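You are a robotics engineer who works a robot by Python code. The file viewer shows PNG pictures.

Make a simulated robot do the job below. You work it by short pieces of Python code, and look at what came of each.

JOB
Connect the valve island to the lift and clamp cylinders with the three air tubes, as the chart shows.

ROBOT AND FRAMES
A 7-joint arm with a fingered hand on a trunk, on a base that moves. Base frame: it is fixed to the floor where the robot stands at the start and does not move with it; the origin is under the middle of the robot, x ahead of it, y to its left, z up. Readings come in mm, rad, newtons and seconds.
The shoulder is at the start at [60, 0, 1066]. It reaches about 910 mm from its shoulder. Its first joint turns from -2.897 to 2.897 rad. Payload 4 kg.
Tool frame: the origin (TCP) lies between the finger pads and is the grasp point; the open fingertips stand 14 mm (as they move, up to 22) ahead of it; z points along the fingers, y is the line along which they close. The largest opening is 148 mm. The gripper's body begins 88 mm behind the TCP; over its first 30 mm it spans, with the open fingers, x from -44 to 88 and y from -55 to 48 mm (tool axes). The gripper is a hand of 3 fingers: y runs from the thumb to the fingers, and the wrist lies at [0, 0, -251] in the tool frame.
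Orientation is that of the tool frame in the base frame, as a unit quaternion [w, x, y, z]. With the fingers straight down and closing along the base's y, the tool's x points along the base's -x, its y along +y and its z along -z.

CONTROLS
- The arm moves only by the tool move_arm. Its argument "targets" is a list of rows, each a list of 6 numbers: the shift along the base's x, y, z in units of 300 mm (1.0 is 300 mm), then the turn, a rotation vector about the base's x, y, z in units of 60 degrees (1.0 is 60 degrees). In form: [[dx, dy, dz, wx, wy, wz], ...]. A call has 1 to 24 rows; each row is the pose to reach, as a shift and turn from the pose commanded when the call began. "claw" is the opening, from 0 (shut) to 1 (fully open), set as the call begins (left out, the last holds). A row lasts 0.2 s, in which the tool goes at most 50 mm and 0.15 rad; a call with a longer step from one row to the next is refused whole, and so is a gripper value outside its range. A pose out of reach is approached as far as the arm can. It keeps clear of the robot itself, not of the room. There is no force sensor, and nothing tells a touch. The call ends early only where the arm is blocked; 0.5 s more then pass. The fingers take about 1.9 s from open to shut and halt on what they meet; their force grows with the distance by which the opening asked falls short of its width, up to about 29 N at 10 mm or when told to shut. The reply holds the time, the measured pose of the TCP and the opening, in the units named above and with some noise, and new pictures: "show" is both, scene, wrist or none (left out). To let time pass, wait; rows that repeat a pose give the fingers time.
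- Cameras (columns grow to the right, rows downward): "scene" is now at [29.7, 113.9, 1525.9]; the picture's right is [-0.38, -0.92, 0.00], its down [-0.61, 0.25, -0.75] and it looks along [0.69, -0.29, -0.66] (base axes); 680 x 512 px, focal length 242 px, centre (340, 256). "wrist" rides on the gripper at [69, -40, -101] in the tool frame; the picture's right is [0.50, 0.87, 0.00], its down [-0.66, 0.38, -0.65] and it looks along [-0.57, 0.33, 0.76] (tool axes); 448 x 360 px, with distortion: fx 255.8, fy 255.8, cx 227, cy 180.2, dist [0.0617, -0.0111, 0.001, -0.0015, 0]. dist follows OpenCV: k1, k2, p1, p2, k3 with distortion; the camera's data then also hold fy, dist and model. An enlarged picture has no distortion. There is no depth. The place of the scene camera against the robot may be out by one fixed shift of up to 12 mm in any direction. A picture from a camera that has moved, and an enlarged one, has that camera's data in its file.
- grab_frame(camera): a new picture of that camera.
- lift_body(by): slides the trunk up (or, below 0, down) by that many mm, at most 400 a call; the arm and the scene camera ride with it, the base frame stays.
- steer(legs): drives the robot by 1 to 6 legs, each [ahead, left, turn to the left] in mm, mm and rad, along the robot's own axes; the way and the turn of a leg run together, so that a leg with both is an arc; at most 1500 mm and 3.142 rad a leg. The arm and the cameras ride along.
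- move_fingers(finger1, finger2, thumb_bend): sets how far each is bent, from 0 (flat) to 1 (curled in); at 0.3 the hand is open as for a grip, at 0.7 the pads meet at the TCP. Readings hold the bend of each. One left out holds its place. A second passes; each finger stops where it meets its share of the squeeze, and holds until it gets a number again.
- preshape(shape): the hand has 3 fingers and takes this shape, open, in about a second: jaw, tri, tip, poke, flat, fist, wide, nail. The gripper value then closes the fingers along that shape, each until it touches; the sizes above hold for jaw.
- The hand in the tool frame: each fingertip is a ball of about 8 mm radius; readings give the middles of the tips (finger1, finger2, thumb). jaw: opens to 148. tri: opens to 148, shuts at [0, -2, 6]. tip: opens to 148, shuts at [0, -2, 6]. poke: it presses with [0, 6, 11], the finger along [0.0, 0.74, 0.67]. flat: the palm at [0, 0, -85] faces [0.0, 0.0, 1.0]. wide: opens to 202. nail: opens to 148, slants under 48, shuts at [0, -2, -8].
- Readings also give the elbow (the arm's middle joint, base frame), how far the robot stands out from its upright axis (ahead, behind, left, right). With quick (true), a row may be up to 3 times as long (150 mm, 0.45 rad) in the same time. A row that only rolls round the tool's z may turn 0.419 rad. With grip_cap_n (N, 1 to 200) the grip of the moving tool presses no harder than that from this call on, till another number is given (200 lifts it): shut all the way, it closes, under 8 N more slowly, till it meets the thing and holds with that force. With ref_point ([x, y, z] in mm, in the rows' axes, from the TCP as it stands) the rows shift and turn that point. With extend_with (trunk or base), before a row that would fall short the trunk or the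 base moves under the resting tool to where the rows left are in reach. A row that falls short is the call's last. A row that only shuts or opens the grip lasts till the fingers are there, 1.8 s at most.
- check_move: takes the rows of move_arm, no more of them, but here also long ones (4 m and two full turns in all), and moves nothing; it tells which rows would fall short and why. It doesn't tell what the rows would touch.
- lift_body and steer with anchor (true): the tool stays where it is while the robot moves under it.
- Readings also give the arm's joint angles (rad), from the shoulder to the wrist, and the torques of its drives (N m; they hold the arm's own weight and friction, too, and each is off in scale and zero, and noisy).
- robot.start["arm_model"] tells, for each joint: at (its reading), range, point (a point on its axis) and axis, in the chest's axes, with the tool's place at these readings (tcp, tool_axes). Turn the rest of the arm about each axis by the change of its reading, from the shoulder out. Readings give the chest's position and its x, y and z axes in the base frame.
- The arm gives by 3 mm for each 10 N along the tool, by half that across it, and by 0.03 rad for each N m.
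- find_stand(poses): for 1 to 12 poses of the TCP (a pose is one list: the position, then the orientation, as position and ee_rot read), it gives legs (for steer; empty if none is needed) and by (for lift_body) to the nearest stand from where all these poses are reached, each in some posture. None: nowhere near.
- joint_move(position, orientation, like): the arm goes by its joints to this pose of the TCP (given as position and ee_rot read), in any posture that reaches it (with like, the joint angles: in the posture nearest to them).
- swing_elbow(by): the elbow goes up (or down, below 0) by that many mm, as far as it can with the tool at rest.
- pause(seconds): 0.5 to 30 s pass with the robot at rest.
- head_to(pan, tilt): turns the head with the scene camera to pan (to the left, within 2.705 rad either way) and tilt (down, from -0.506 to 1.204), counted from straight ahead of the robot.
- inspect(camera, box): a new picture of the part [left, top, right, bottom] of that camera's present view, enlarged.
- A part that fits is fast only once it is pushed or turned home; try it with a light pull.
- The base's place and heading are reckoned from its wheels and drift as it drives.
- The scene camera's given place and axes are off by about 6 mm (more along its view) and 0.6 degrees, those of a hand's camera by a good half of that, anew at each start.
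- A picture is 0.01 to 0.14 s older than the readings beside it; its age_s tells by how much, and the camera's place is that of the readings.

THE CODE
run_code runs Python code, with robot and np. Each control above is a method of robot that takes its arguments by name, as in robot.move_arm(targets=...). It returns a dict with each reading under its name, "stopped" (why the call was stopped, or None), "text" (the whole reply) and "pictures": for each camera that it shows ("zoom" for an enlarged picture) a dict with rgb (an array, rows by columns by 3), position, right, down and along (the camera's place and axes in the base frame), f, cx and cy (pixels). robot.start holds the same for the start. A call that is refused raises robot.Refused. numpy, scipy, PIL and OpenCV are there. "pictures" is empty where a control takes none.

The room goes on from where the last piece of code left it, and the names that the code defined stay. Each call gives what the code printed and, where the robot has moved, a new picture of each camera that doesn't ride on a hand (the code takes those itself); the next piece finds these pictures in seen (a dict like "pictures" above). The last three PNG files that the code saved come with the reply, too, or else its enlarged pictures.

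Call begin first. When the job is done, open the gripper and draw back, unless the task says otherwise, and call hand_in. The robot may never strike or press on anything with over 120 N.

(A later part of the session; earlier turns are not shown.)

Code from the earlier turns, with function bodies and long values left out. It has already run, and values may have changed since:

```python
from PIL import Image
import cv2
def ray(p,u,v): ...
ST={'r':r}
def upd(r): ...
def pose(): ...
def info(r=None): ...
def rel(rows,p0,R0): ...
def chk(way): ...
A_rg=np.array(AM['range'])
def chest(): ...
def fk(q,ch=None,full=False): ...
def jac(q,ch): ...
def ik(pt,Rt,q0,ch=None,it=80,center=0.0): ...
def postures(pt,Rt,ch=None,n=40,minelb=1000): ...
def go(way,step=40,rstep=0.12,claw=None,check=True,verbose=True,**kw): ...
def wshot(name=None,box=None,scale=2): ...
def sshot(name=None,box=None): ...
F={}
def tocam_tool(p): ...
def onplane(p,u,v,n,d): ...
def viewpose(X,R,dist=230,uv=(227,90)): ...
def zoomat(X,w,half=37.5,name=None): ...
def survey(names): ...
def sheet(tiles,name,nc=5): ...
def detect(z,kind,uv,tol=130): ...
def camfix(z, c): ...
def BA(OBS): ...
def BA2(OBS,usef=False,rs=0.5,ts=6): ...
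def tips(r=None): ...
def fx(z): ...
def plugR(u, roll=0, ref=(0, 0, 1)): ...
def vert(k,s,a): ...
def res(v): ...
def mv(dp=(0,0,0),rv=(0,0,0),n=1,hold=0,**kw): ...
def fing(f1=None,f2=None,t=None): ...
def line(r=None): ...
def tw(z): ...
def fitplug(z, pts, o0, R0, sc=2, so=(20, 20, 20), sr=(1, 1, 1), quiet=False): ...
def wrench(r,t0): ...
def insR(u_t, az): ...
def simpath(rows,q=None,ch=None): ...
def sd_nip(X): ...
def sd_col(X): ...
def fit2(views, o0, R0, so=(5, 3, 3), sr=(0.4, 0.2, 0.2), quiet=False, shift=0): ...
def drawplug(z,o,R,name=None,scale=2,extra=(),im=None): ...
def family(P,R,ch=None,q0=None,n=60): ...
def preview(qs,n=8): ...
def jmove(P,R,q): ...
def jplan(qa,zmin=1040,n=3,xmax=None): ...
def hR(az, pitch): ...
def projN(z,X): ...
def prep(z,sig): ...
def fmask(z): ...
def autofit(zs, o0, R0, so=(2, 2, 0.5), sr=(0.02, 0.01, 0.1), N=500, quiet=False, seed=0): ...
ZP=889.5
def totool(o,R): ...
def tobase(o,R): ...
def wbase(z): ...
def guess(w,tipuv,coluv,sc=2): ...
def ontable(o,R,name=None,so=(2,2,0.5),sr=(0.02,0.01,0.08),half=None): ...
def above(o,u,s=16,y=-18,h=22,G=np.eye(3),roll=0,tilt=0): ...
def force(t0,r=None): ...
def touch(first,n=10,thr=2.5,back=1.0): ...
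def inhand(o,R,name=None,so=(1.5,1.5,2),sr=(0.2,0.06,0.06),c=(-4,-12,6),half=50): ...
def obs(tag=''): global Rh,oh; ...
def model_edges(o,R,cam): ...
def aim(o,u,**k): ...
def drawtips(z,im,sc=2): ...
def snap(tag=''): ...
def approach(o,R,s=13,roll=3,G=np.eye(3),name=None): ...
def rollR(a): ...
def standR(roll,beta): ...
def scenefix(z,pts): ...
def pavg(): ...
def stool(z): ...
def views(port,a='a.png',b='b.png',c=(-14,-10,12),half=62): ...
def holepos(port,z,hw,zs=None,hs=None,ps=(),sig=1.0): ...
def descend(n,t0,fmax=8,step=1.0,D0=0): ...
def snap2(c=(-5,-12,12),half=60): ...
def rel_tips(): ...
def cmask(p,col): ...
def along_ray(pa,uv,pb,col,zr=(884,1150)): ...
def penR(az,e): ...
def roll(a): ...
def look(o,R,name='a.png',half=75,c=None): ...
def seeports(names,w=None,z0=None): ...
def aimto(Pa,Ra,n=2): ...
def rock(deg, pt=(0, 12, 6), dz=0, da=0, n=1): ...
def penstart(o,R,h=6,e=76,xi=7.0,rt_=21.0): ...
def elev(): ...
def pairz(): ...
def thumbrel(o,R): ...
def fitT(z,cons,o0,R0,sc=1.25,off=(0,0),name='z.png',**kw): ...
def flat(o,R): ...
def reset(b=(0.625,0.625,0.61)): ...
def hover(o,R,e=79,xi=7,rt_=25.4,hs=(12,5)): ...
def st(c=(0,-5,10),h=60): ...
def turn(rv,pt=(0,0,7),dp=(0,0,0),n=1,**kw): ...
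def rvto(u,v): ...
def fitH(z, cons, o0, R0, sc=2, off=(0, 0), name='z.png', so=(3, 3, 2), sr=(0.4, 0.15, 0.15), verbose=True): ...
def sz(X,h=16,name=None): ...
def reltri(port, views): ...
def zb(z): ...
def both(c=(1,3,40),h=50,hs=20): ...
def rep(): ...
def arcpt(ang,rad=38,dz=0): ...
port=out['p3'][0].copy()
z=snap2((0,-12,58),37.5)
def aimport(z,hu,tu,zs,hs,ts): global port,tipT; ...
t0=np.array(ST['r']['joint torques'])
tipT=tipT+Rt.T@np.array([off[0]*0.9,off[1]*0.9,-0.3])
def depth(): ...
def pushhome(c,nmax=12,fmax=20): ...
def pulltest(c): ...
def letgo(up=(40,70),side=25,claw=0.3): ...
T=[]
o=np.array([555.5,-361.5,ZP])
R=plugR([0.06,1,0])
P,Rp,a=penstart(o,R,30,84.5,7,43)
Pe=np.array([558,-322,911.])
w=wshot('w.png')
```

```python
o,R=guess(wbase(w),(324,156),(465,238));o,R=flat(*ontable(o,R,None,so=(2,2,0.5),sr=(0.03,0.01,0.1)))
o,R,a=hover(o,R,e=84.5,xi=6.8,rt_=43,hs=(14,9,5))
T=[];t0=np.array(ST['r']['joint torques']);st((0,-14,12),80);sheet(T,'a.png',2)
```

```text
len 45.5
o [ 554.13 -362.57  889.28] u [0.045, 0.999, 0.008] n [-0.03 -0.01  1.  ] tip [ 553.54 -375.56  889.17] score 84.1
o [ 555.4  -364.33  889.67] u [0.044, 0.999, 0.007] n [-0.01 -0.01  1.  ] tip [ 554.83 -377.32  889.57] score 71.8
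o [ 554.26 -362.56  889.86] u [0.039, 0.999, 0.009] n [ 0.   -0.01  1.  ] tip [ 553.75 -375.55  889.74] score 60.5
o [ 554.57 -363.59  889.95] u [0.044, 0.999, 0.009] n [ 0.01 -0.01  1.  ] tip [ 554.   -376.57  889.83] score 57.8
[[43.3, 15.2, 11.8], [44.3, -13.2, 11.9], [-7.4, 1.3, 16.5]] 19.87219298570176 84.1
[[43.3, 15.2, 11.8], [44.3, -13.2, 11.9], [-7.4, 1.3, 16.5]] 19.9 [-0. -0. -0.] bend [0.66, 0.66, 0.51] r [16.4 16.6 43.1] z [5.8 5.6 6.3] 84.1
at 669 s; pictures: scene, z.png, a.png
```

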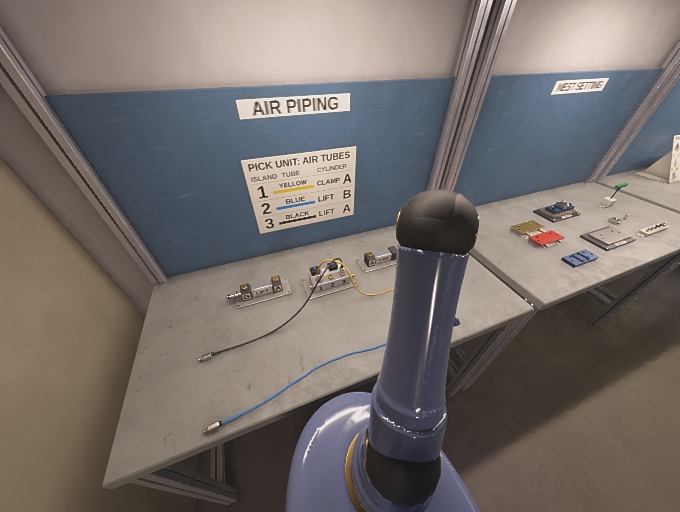

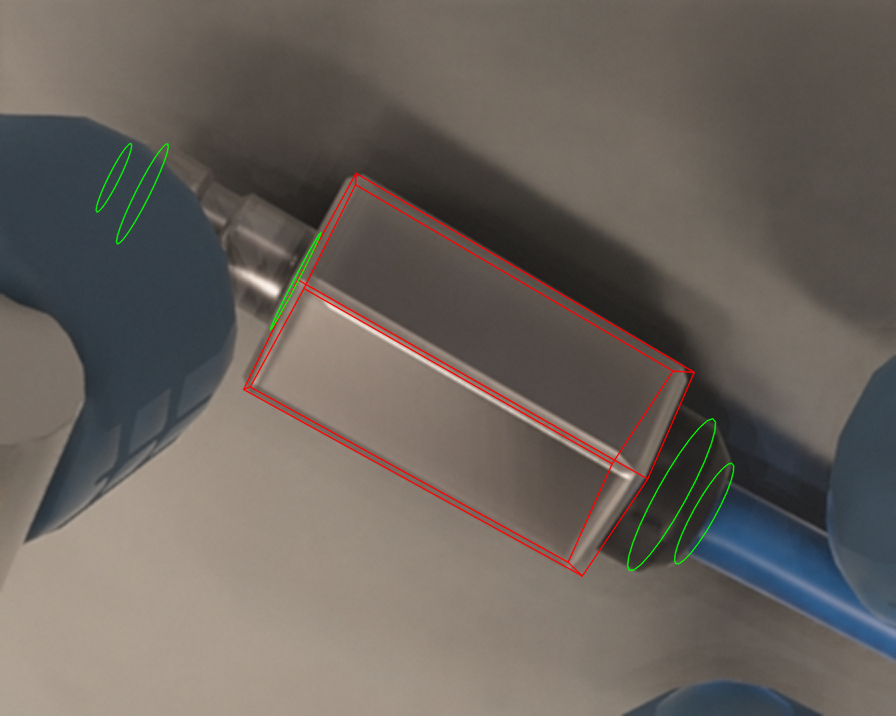

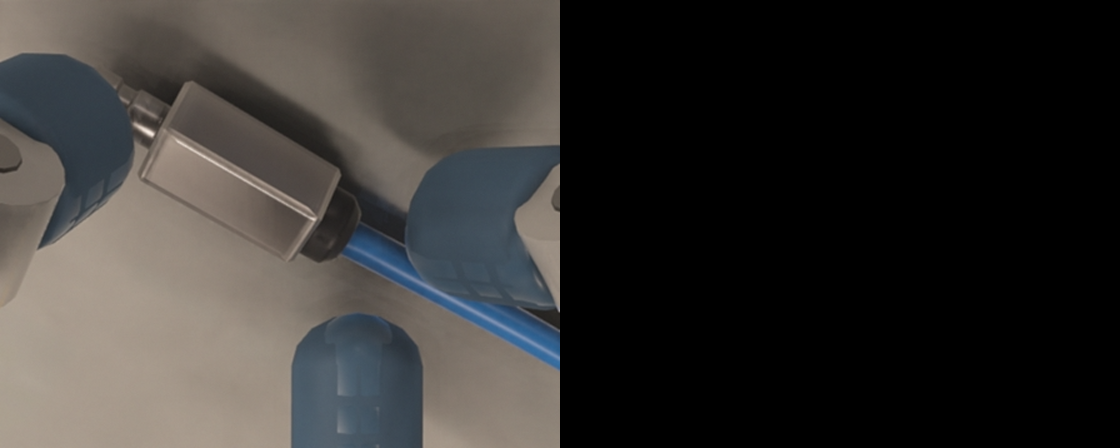

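```python
def tipup(dl=0,ds=0,zt=9.8):
    global t0,T
    T=[]
    mv(R[:,1]*dl+R[:,0]*ds+[0,0,-(pairz()-14.3)],n=3);t0=np.array(ST['r']['joint torques']);st((0,-14,12),80)
    mv([0,0,-(pairz()-11.7)],n=2);st((0,-14,12),80)
    mv([0,0,-(pairz()-zt)],n=2);st((0,-14,12),80)
    fing(0.695,0.695,0.518);z=st((0,-14,12),80)
    sheet(T,'a.png',2)
tipup(-0.8,0.5)
```

```text
[[43.9, 14.8, 5.9], [44.9, -13.7, 6.0], [-6.8, 0.8, 10.6]] 13.9 [-0. -0. -0.] bend [0.66, 0.66, 0.51] r [16.4 16.6 43.1] z [5.8 5.6 6.3] 84.1
[[44.4, 14.7, 3.6], [45.4, -13.8, 3.6], [-6.4, 0.7, 8.2]] 11.6 [-0.  -0.1  0.8] bend [0.66, 0.66, 0.51] r [16.4 16.6 43.1] z [5.8 5.6 6.3] 84.1
[[44.3, 14.6, 2.9], [45.3, -13.9, 3.0], [-6.5, 0.6, 7.7]] 11.0 [ 0.2 -0.9  1. ] bend [0.66, 0.66, 0.51] r [16.4 16.6 43.1] z [5.8 5.6 6.3] 84.0
[[42.4, 10.2, 2.3], [43.1, -9.7, 2.1], [-6.3, 0.5, 7.8]] 10.2 [-0.3  0.1  3.2] bend [0.68, 0.67, 0.51] r [11.7 11.8 43.1] z [6.8 6.9 6.3] 84.0
at 673 s; pictures: scene, a.png
```

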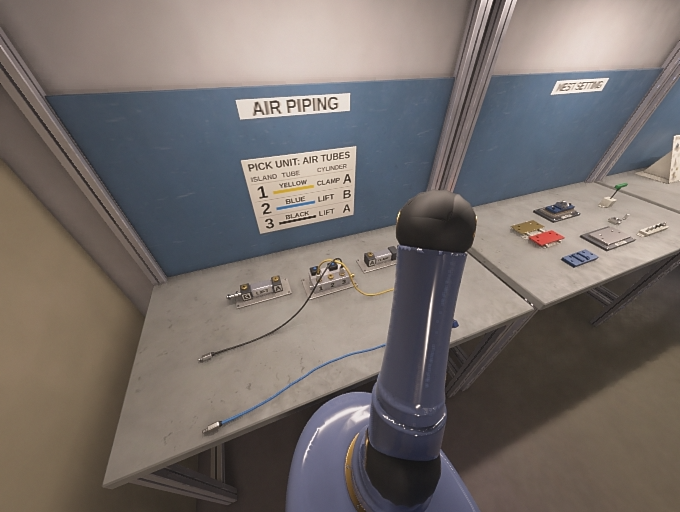

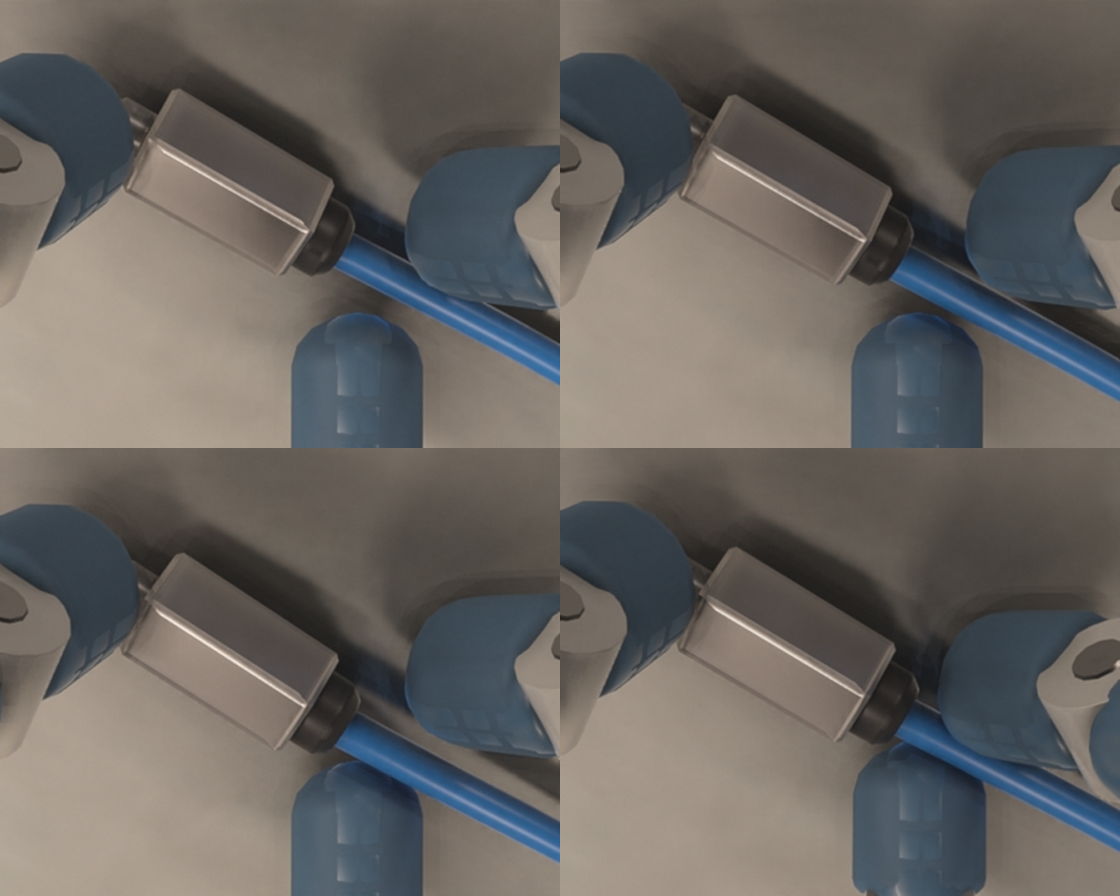

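```python
T=[]
fing(0.665,0.665,0.518);st((0,-14,12),80)
mv([0,0,-1.7],n=2);st((0,-14,12),80)
sheet(T,'a.png',2)
```

```text
[[44.2, 13.5, 1.7], [42.9, -12.5, 1.8], [-9.1, -0.1, 7.0]] 9.7 [ 0.  -0.7 -1.3] bend [0.66, 0.66, 0.51] r [15.7 14.1 45.6] z [6.  6.  6.1] 84.1
[[44.2, 13.4, -0.1], [45.0, -12.8, -0.4], [-7.7, 0.4, 4.9]] 7.7 [ 0.2 -0.2 -1.3] bend [0.66, 0.66, 0.51] r [15.7 15.4 44.2] z [6.  6.2 6.3] 84.1
at 676 s; pictures: scene, a.png
```

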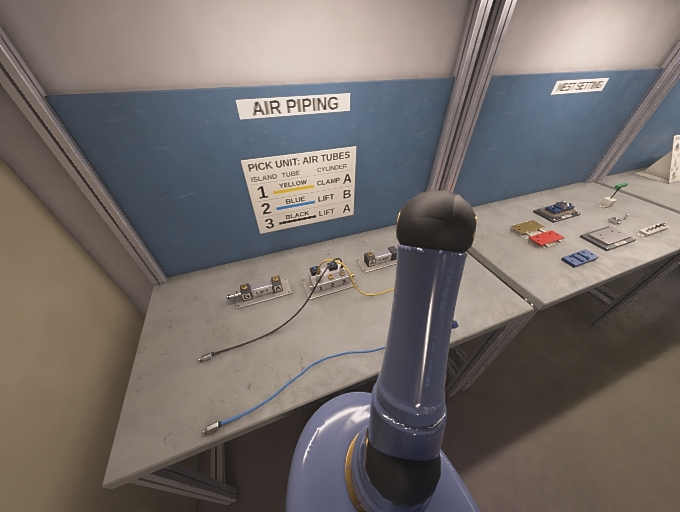

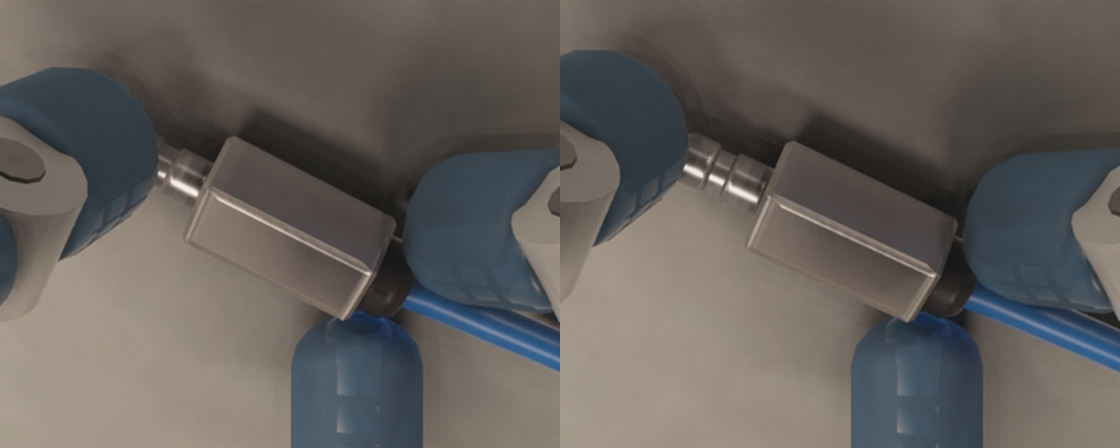

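```python
def again(shift=0):
    global o,R,a,T,t0
    mv([0,0,20],n=3)
    mv(n=1,claw=0.3);upd(robot.pause(seconds=0.5));fing(0.665,0.665,0.513);upd(robot.pause(seconds=1));fing(0.665,0.665,0.513);print(tips())
    mv(R[:,0]*shift,n=2)
    o,R=flat(*ontable(o+R[:,0]*shift,R,None,so=(2.5,2,0.5),sr=(0.03,0.01,0.12)))
    o,R,a=hover(o,R,e=84.5,xi=6.6,rt_=43,hs=(14,9,5))
    T=[];t0=np.array(ST['r']['joint torques']);st((0,-14,12),80);sheet(T,'a.png',2)
again(10)
```

```text
bend [0.66, 0.66, 0.51] r [15.5 16.5 42.7] z [5.5 5.6 6.2]
o [ 555.25 -352.25  889.9 ] u [-0.05, 0.999, 0.005] n [-0.04 -0.01  1.  ] tip [ 555.89 -365.23  889.83] score 73.4
o [ 555.54 -352.71  889.78] u [-0.048, 0.999, -0.001] n [0. 0. 1.] tip [ 556.17 -365.7   889.8 ] score 73.5
o [ 555.8  -351.91  889.7 ] u [-0.051, 0.999, 0.0] n [0.01 0.   1.  ] tip [ 556.46 -364.89  889.69] score 62.7
o [ 555.98 -353.09  889.93] u [-0.058, 0.998, 0.004] n [-0. -0.  1.] tip [ 556.74 -366.07  889.87] score 58.7
[[45.8, 13.6, 10.7], [45.8, -13.6, 10.7], [-5.2, 1.2, 15.0]] 18.705930821307902 84.5
[[45.8, 13.6, 10.7], [45.8, -13.6, 10.7], [-5.2, 1.2, 15.0]] 18.7 [-0. -0. -0.] bend [0.66, 0.66, 0.51] r [15.5 16.5 42.7] z [5.5 5.6 6.2] 84.5
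at 685 s; pictures: scene, z.png, a.png
```

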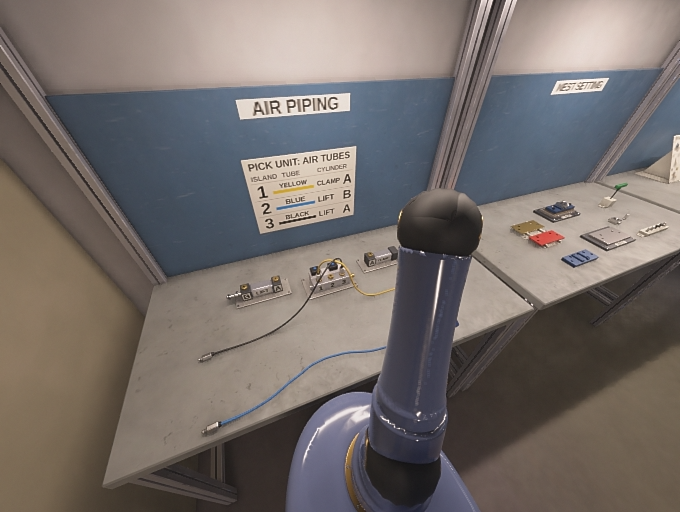

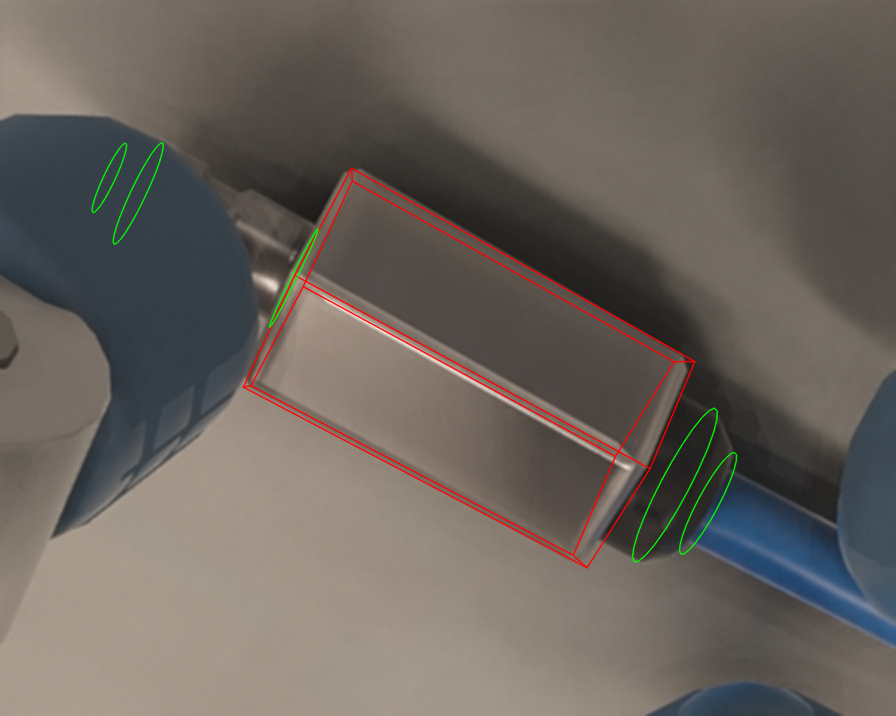

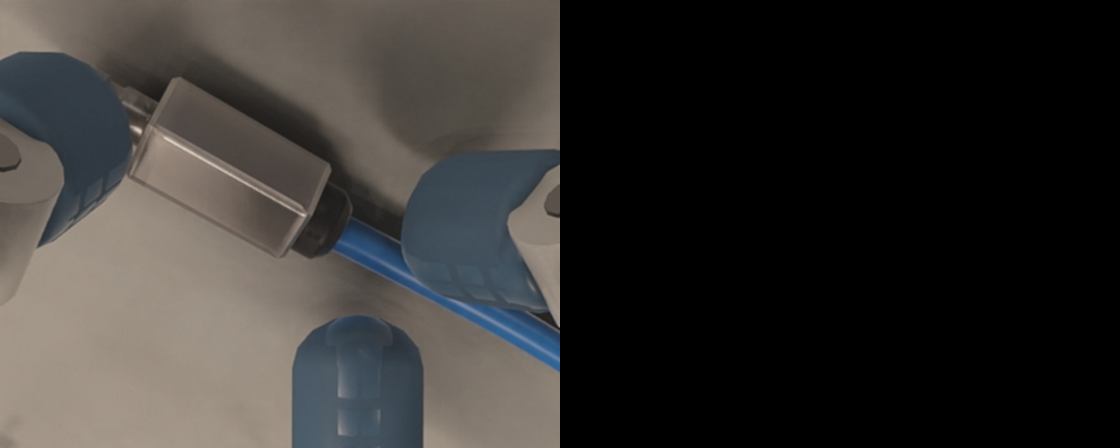

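```python
def tipup(dl=0,ds=0,zt=9.4):
    global t0,T
    T=[]
    mv(R[:,1]*dl+R[:,0]*ds+[0,0,-(pairz()-13.3)],n=3);t0=np.array(ST['r']['joint torques']);st((0,-14,12),80)
    mv([0,0,-(pairz()-zt)],n=3);st((0,-14,12),80)
    if pairz()>zt+0.9: mv([0,0,-1.2],n=1);st((0,-14,12),80)
    fing(0.695,0.695,0.518);z=st((0,-14,12),80)
    sheet(T,'a.png',2)
tipup(-1.0,-0.7)
```

```text
[[44.8, 12.5, 4.4], [44.7, -14.7, 4.3], [-7.7, 0.7, 8.8]] 12.3 [-0. -0. -0.] bend [0.66, 0.66, 0.51] r [15.5 16.5 44.2] z [5.5 5.6 6.1] 84.5
[[45.4, 13.5, 3.4], [45.4, -13.7, 3.4], [-4.8, 1.2, 8.7]] 11.4 [-0.1 -0.7  1.7] bend [0.66, 0.66, 0.51] r [15.5 16.5 42.1] z [5.5 5.6 5.2] 84.4
[[45.8, 13.9, 2.7], [45.8, -13.3, 2.7], [-4.7, 1.4, 6.9]] 10.7 [ 0.3 -0.7  1.7] bend [0.66, 0.66, 0.52] r [15.5 16.5 42.2] z [5.5 5.6 6.3] 84.4
[[42.7, 11.1, 2.0], [43.0, -8.5, 1.5], [-6.4, 2.1, 7.4]] 9.8 [ 0.1 -0.3  2.2] bend [0.68, 0.67, 0.51] r [11.7 11.3 43.5] z [6.9 7.4 6.4] 84.4
at 689 s; pictures: scene, a.png
```

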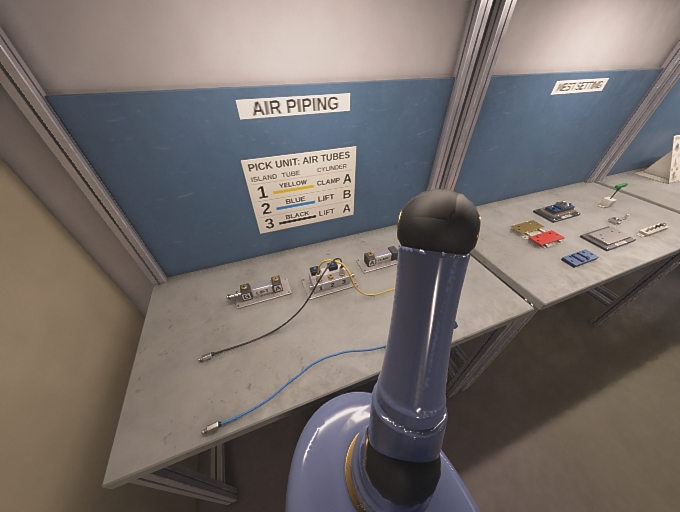

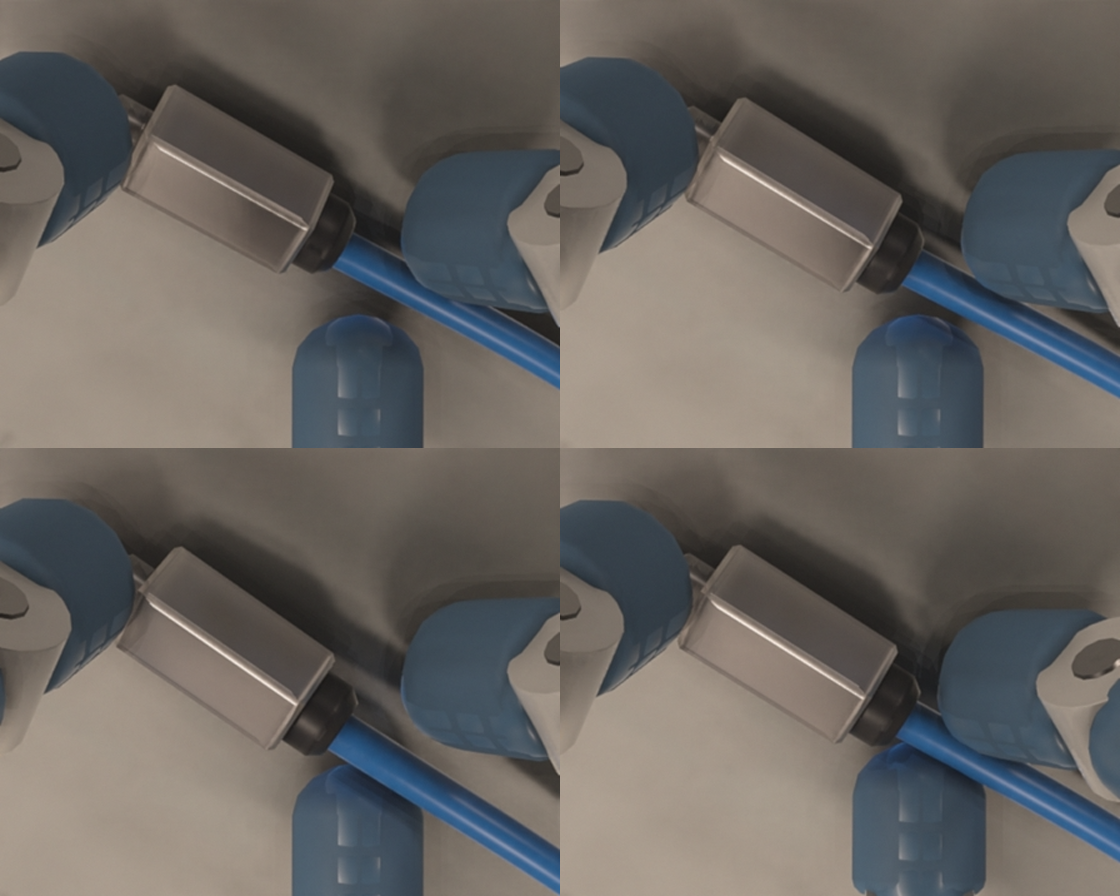

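```python
def rockback():
    global T,z
    T=[]
    rock(-10,pt=(0,5.5,7),dz=3,n=3);st((0,-10,12),80)
    rock(-15,pt=(0,5.5,7),dz=4,da=1,n=3);st((0,-10,12),80)
    rock(-16,pt=(0,5.5,7),dz=3,da=1.5,n=3);st((0,-5,16),70)
    rock(-15,pt=(0,5.5,7),dz=3,da=1.5,n=3);z=st((0,-2,18),60)
    sheet(T,'a.png',2);info()
    Image.fromarray(cv2.resize(z['rgb'],None,fx=2,fy=2,interpolation=cv2.INTER_CUBIC)).save('z.png')
rockback()
```

```text
[[42.2, 11.1, 4.5], [42.5, -8.5, 3.9], [-5.3, 1.9, 18.1]] 12.2 [0.  1.5 3.5] bend [0.68, 0.68, 0.51] r [11.7 11.3 43.5] z [6.9 7.4 6.4] 74.6
[[42.0, 9.8, 7.5], [41.0, -10.7, 7.9], [-0.3, 0.6, 33.0]] 15.7 [2.7 3.8 1.5] bend [0.67, 0.68, 0.51] r [11.7 11.4 43.5] z [6.9 7.  6.4] 59.5
[[39.9, 9.3, 10.4], [38.9, -11.2, 10.8], [3.1, 0.0, 43.3]] 18.6 [  4.6  -1.5 -10.4] bend [0.67, 0.68, 0.51] r [11.7 11.4 43.5] z [6.9 7.  6.4] 48.6
[[38.6, 5.8, 10.3], [37.5, -14.7, 10.9], [3.8, -3.3, 45.5]] 18.6 [  5.7  -4.7 -16.1] bend [0.67, 0.68, 0.51] r [11.7 11.4 43.5] z [6.9 7.  6.4] 45.1
t 693.0 pos [558.4, -313.4, 908.8] x [-0.999, -0.042, 0.002] z [0.028, -0.706, -0.708] open 35.2 stop None
  J [-0.576, 0.859, -0.995, 2.56, 0.271, -0.236, -2.11] elbow [574.1, 72.0, 1334.5] base [259.7, -17.7, -0.103] chestz 1130.6
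at 693 s; pictures: scene, a.png, z.png
```

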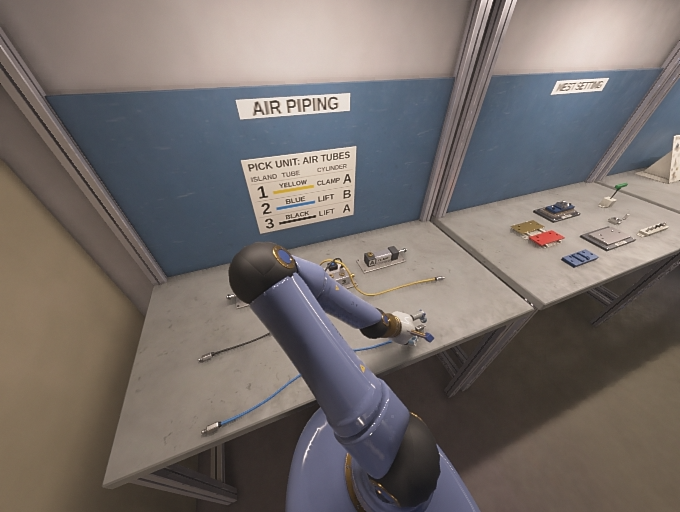

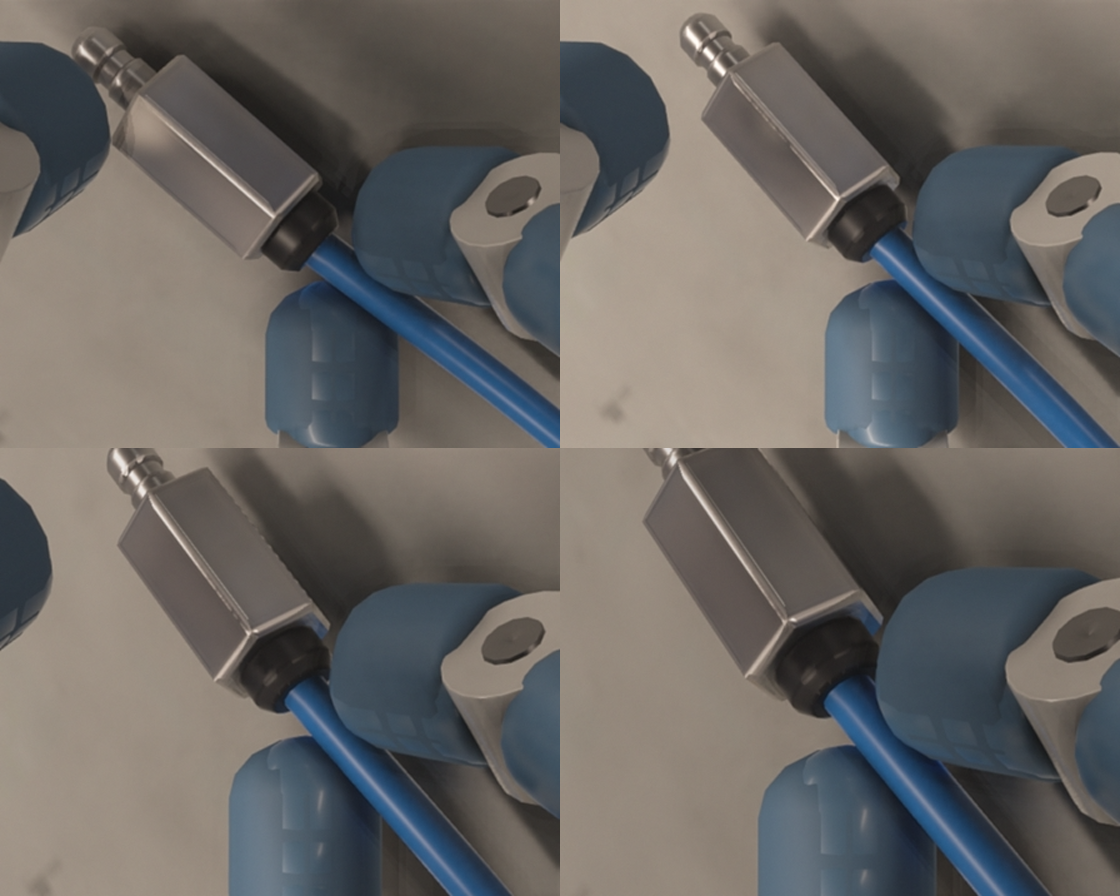

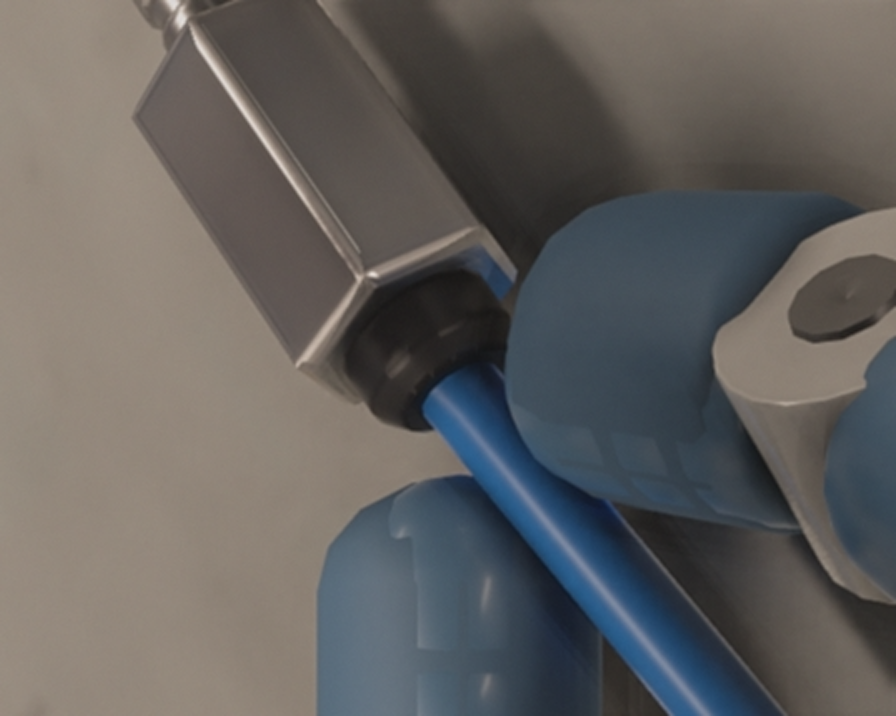

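```python
T=[]
mv([60,0,4],n=8);info();st((0,-5,16),70)
e_=elev();rock(-(e_-24),pt=(0,5.5,7),dz=2,da=1,n=5);z=st((0,-2,18),60);info()
sheet(T,'a.png',2)
Image.fromarray(cv2.resize(z['rgb'],None,fx=2,fy=2,interpolation=cv2.INTER_CUBIC)).save('z.png')
```

```text
t 695.4 pos [616.4, -315.0, 912.1] x [-0.999, -0.043, 0.005] z [0.027, -0.706, -0.708] open 35.2 stop None
  J [-0.639, 0.923, -1.028, 2.382, 0.293, -0.044, -2.077] elbow [577.3, 93.0, 1316.1] base [259.7, -17.8, -0.103] chestz 1130.6
[[34.4, -53.0, 13.9], [33.4, -73.5, 14.4], [-0.3, -62.3, 49.0]] 22.2 [  5.3  -2.1 -13.7] bend [0.67, 0.68, 0.51] r [11.7 11.4 43.5] z [6.9 7.  6.4] 45.1
[[33.2, -53.8, 16.7], [32.4, -74.3, 17.4], [13.6, -63.3, 62.0]] 25.1 [  5.2  -4.8 -18.1] bend [0.67, 0.68, 0.51] r [11.7 11.4 43.5] z [6.9 7.  6.4] 23.8
t 696.9 pos [617.9, -313.0, 914.5] x [-0.999, -0.04, 0.005] z [0.035, -0.915, -0.403] open 35.2 stop None
  J [-0.955, 1.445, -1.091, 2.375, 0.532, -0.016, -1.845] elbow [566.7, 210.5, 1156.3] base [259.7, -17.8, -0.103] chestz 1130.6
at 697 s; pictures: scene, a.png, z.png
```

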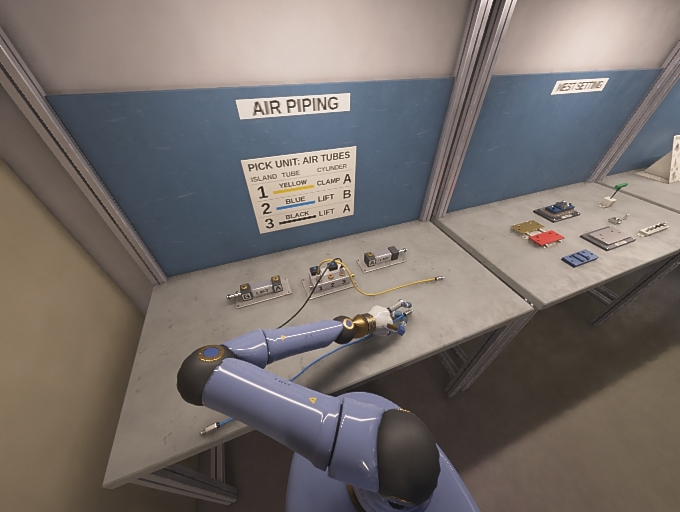

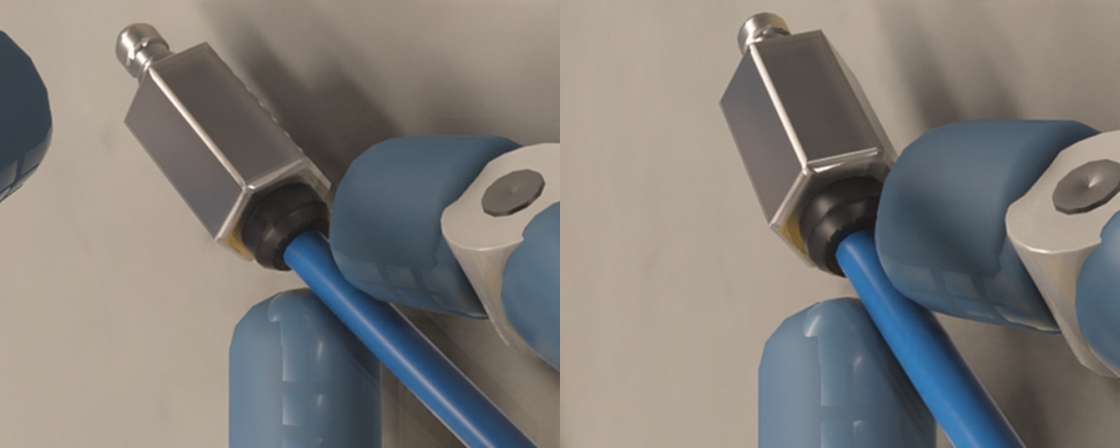

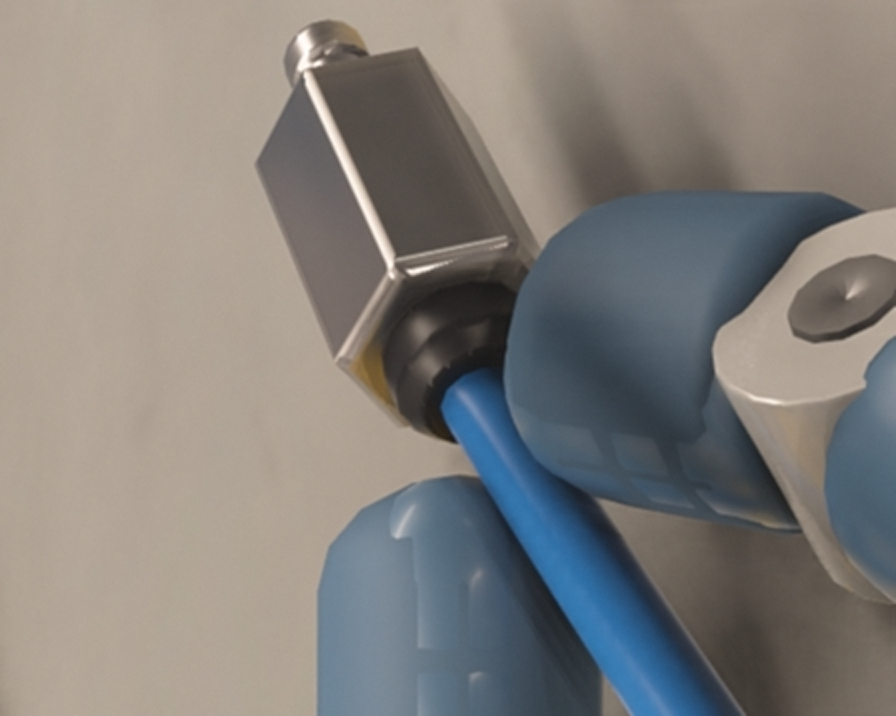

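```python
def onx(z,uv,x=0,sc=2):
    c,d=ray(z,uv[0]/sc,uv[1]/sc);return c+d*(x-c[0])/d[0]
for nm,pts in dict(blue=[(472,398),(560,545),(690,715)],blackgood=[(468,425),(535,545),(630,715)],yellow=[(464,400),(505,545),(560,715)],blackbad=[(585,545),(680,715)]).items():
    X=np.array([onx(z,p) for p in pts]);k=np.polyfit(X[:,2],X[:,1],1);print(nm,X.round(1).tolist(),'y at z=7',np.polyval(k,7).round(1))
```

```text
blue [[0.0, -0.1, 14.2], [0.0, 6.6, 1.7], [0.0, 15.7, -9.9]] y at z=7 4.1
blackgood [[0.0, -0.5, 10.6], [0.0, 4.5, 0.4], [0.0, 10.8, -12.4]] y at z=7 1.3
yellow [[0.0, -0.7, 13.4], [0.0, 2.1, -1.1], [0.0, 5.5, -15.2]] y at z=7 0.6
blackbad [[0.0, 8.7, 3.0], [0.0, 14.9, -10.3]] y at z=7 6.8
at 697 s; pictures: none, as the robot has not moved
```

```python
T=[]
fing(0.705,0.705,0.68);upd(robot.pause(seconds=1.5));st((0,-2,18),60)
mv(n=1,claw=0,grip_cap_n=10);upd(robot.pause(seconds=1));z=st((0,-2,18),60)
sheet(T,'a.png',2)
Image.fromarray(cv2.resize(z['rgb'],None,fx=2,fy=2,interpolation=cv2.INTER_CUBIC)).save('z.png')
```

```text
[[32.4, -53.5, 17.3], [32.4, -74.1, 17.4], [26.9, -63.8, 32.9]] 25.3 [  5.6  -4.9 -18.9] bend [0.68, 0.68, 0.68] r [11.4 11.4 11.6] z [7.5 7.  6. ] 23.7
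[[29.8, -56.0, 17.7], [30.2, -71.6, 17.7], [29.7, -63.6, 27.1]] 25.7 [  5.5  -5.1 -18.7] bend [0.69, 0.69, 0.7] r [8.4 8.7 5.1] z [9.6 8.9 5.7] 23.7
at 702 s; pictures: scene, a.png, z.png
```

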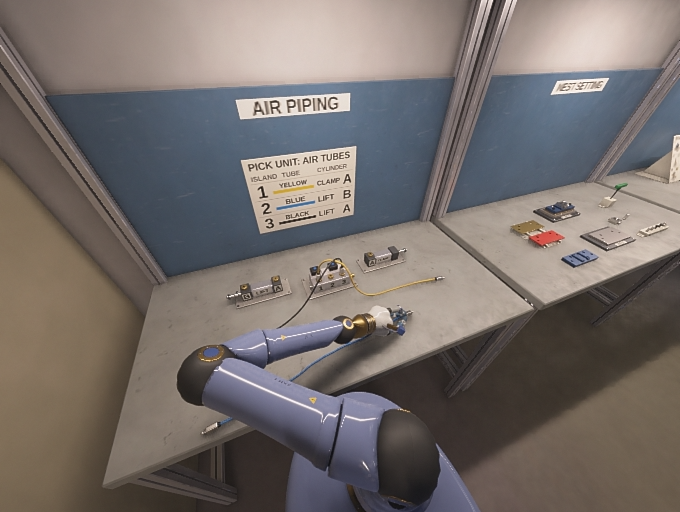

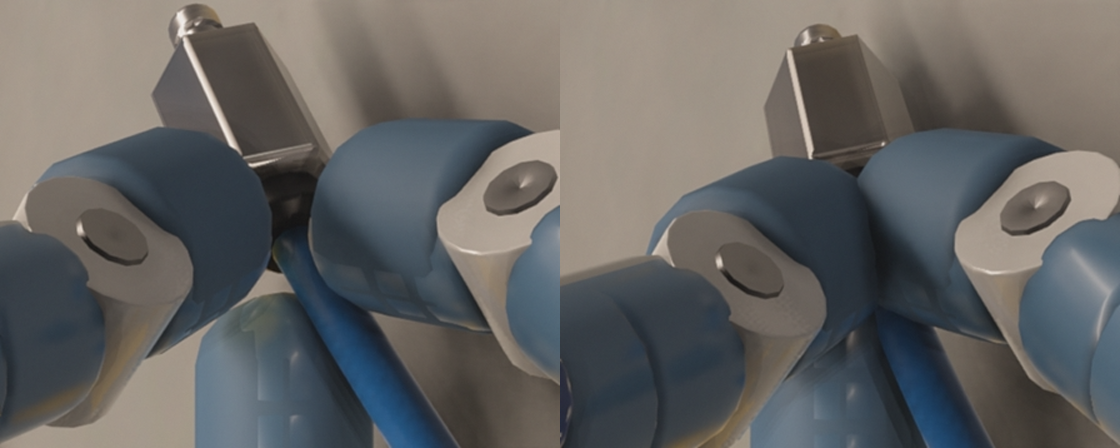

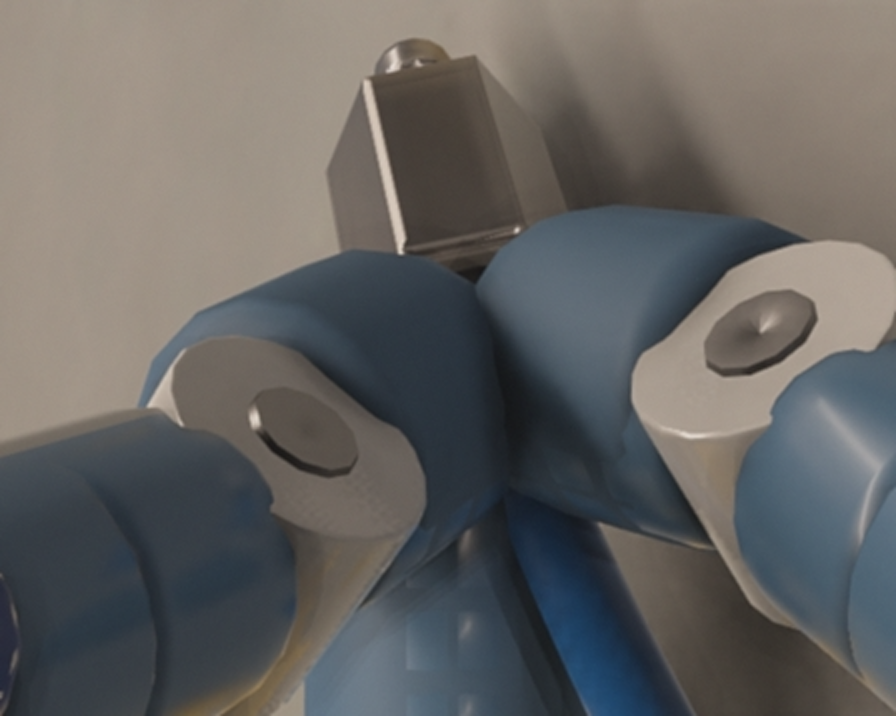

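```python
T=[]
upd(robot.pause(seconds=4));st((0,-2,18),60)
rock(20,pt=(0,0,7),dz=14,n=4);st((0,-2,18),60)
rock(22,pt=(0,0,7),dz=12,n=5);st((0,-2,18),60)
rock(24,pt=(0,0,7),dz=8,n=5);upd(robot.pause(seconds=2));z=st((0,-2,18),60)
sheet(T,'a.png',2);info()
w=wshot('w.png')
```

```text
[[29.8, -56.0, 17.7], [30.3, -71.6, 17.7], [29.8, -63.6, 27.1]] 25.7 [  5.4  -5.6 -19.1] bend [0.69, 0.69, 0.7] r [8.4 8.7 5.1] z [9.6 8.9 5.7] 23.9
[[31.5, -56.2, 31.4], [31.4, -70.3, 32.1], [28.3, -63.7, 40.3]] 39.7 [  5.   -1.8 -13.4] bend [0.69, 0.69, 0.7] r [8.4 7.  5.1] z [9.6 9.  5.7] 43.6
[[34.4, -56.5, 44.1], [34.1, -71.2, 44.5], [27.6, -63.8, 50.3]] 52.3 [ 1.1  1.7 -2.4] bend [0.69, 0.69, 0.7] r [7.7 8.7 4.9] z [9.1 8.7 6.2] 65.4
[[35.7, -57.0, 52.7], [35.2, -71.7, 53.1], [26.9, -64.2, 55.6]] 60.9 [ 0.7  0.2 -5.7] bend [0.69, 0.69, 0.7] r [7.7 8.7 4.9] z [9.1 8.7 6.2] 89.7
t 712.5 pos [617.5, -317.7, 951.0] x [-0.999, -0.046, 0.004] z [-0.004, -0.004, -1.0] open 0.0 stop None
  J [0.187, 0.504, -0.597, 1.983, 0.391, 0.768, -2.728] elbow [496.4, -95.0, 1412.8] base [259.7, -17.8, -0.103] chestz 1130.4
at 712 s; pictures: scene, a.png, w.png
```

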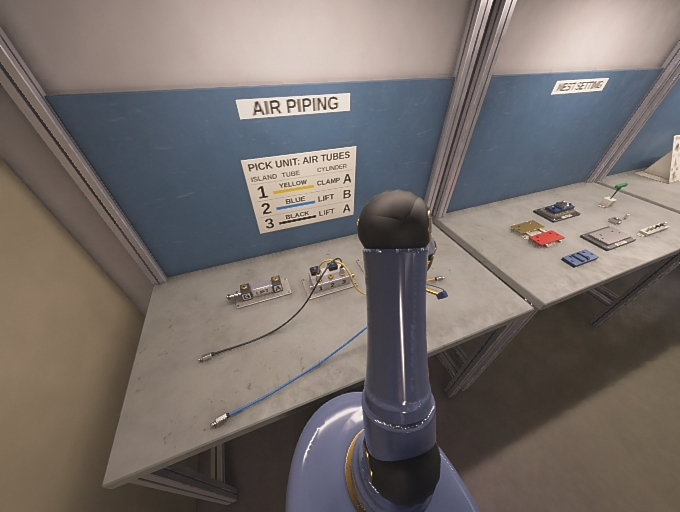

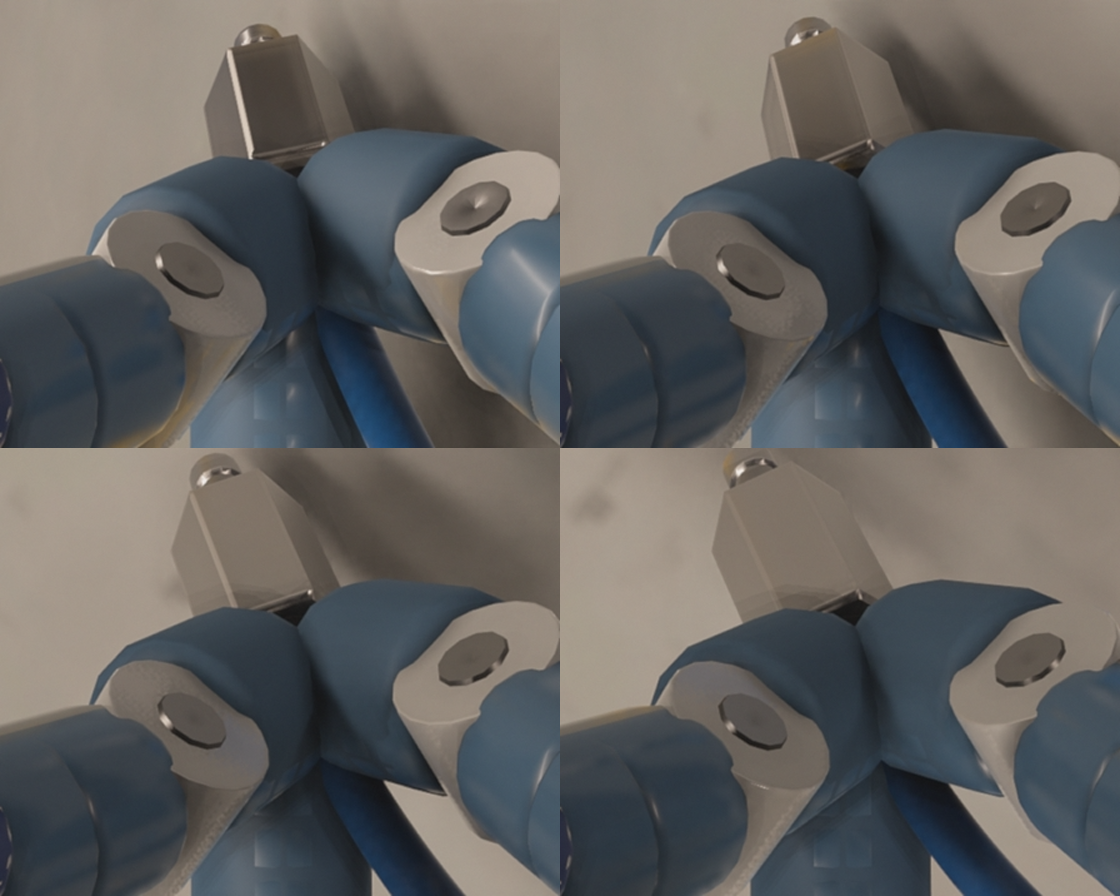

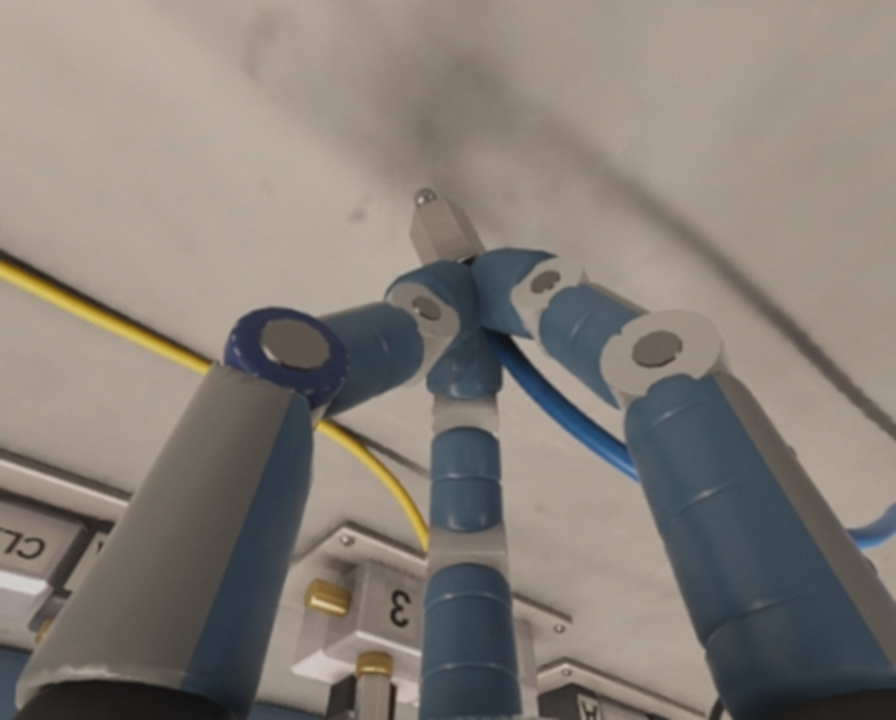

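```python
T=[]
rock(-25,pt=(0,0,7),dz=-12,da=-6,n=5);st((0,-2,25),70)
rock(-20,pt=(0,0,7),dz=-20,da=-10,n=5);st((0,-2,25),70)
mv(a*-8+[0,0,-(pairz()-13.5)],n=5);st((0,-2,25),70)
mv(n=1,claw=0.12,grip_cap_n=8);upd(robot.pause(seconds=0.5));st((0,-2,25),70)
mv([0,0,28],n=3);rock(39,pt=(0,0,7),n=6)
sheet(T,'a.png',2)
mv(n=1,claw=0.3);upd(robot.pause(seconds=0.5));fing(0.665,0.665,0.513);upd(robot.pause(seconds=1));fing(0.665,0.665,0.513);print(tips())
w=wshot('w.png');info()
```

```text
[[41.0, -58.4, 40.7], [40.4, -72.5, 40.6], [34.1, -65.0, 46.5]] 48.7 [ 1.3  2.4 -1.5] bend [0.69, 0.69, 0.7] r [7.1 8.7 4.9] z [8.6 8.7 6.2] 64.8
[[49.0, -59.0, 20.4], [48.6, -72.7, 21.3], [44.6, -65.7, 28.2]] 28.9 [  4.8  -0.9 -13. ] bend [0.69, 0.69, 0.7] r [7.1 7.9 4.9] z [8.6 8.  6.2] 44.3
[[56.3, -57.5, 4.7], [55.9, -71.1, 5.6], [51.9, -64.2, 12.5]] 13.2 [  5.3  -2.8 -14.6] bend [0.69, 0.69, 0.7] r [7.1 7.9 4.9] z [8.6 8.  6.2] 44.3
[[62.7, -50.0, 3.3], [61.8, -78.0, 3.0], [43.4, -64.0, 21.1]] 11.1 [  5.2  -2.2 -14.8] bend [0.65, 0.65, 0.65] r [16.4 16.5 17.3] z [5.4 5.7 6.4] 44.5
bend [0.66, 0.66, 0.51] r [16.6 14.9 43.1] z [6.1 6.5 5.2]
t 725.9 pos [617.4, -293.5, 932.1] x [-0.999, -0.045, 0.011] z [-0.005, -0.114, -0.993] open 37.3 stop None
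  J [0.07, 0.476, -0.602, 2.126, 0.33, 0.565, -2.597] elbow [495.5, -75.8, 1413.4] base [259.7, -17.8, -0.103] chestz 1131.9
at 726 s; pictures: scene, a.png, w.png
```

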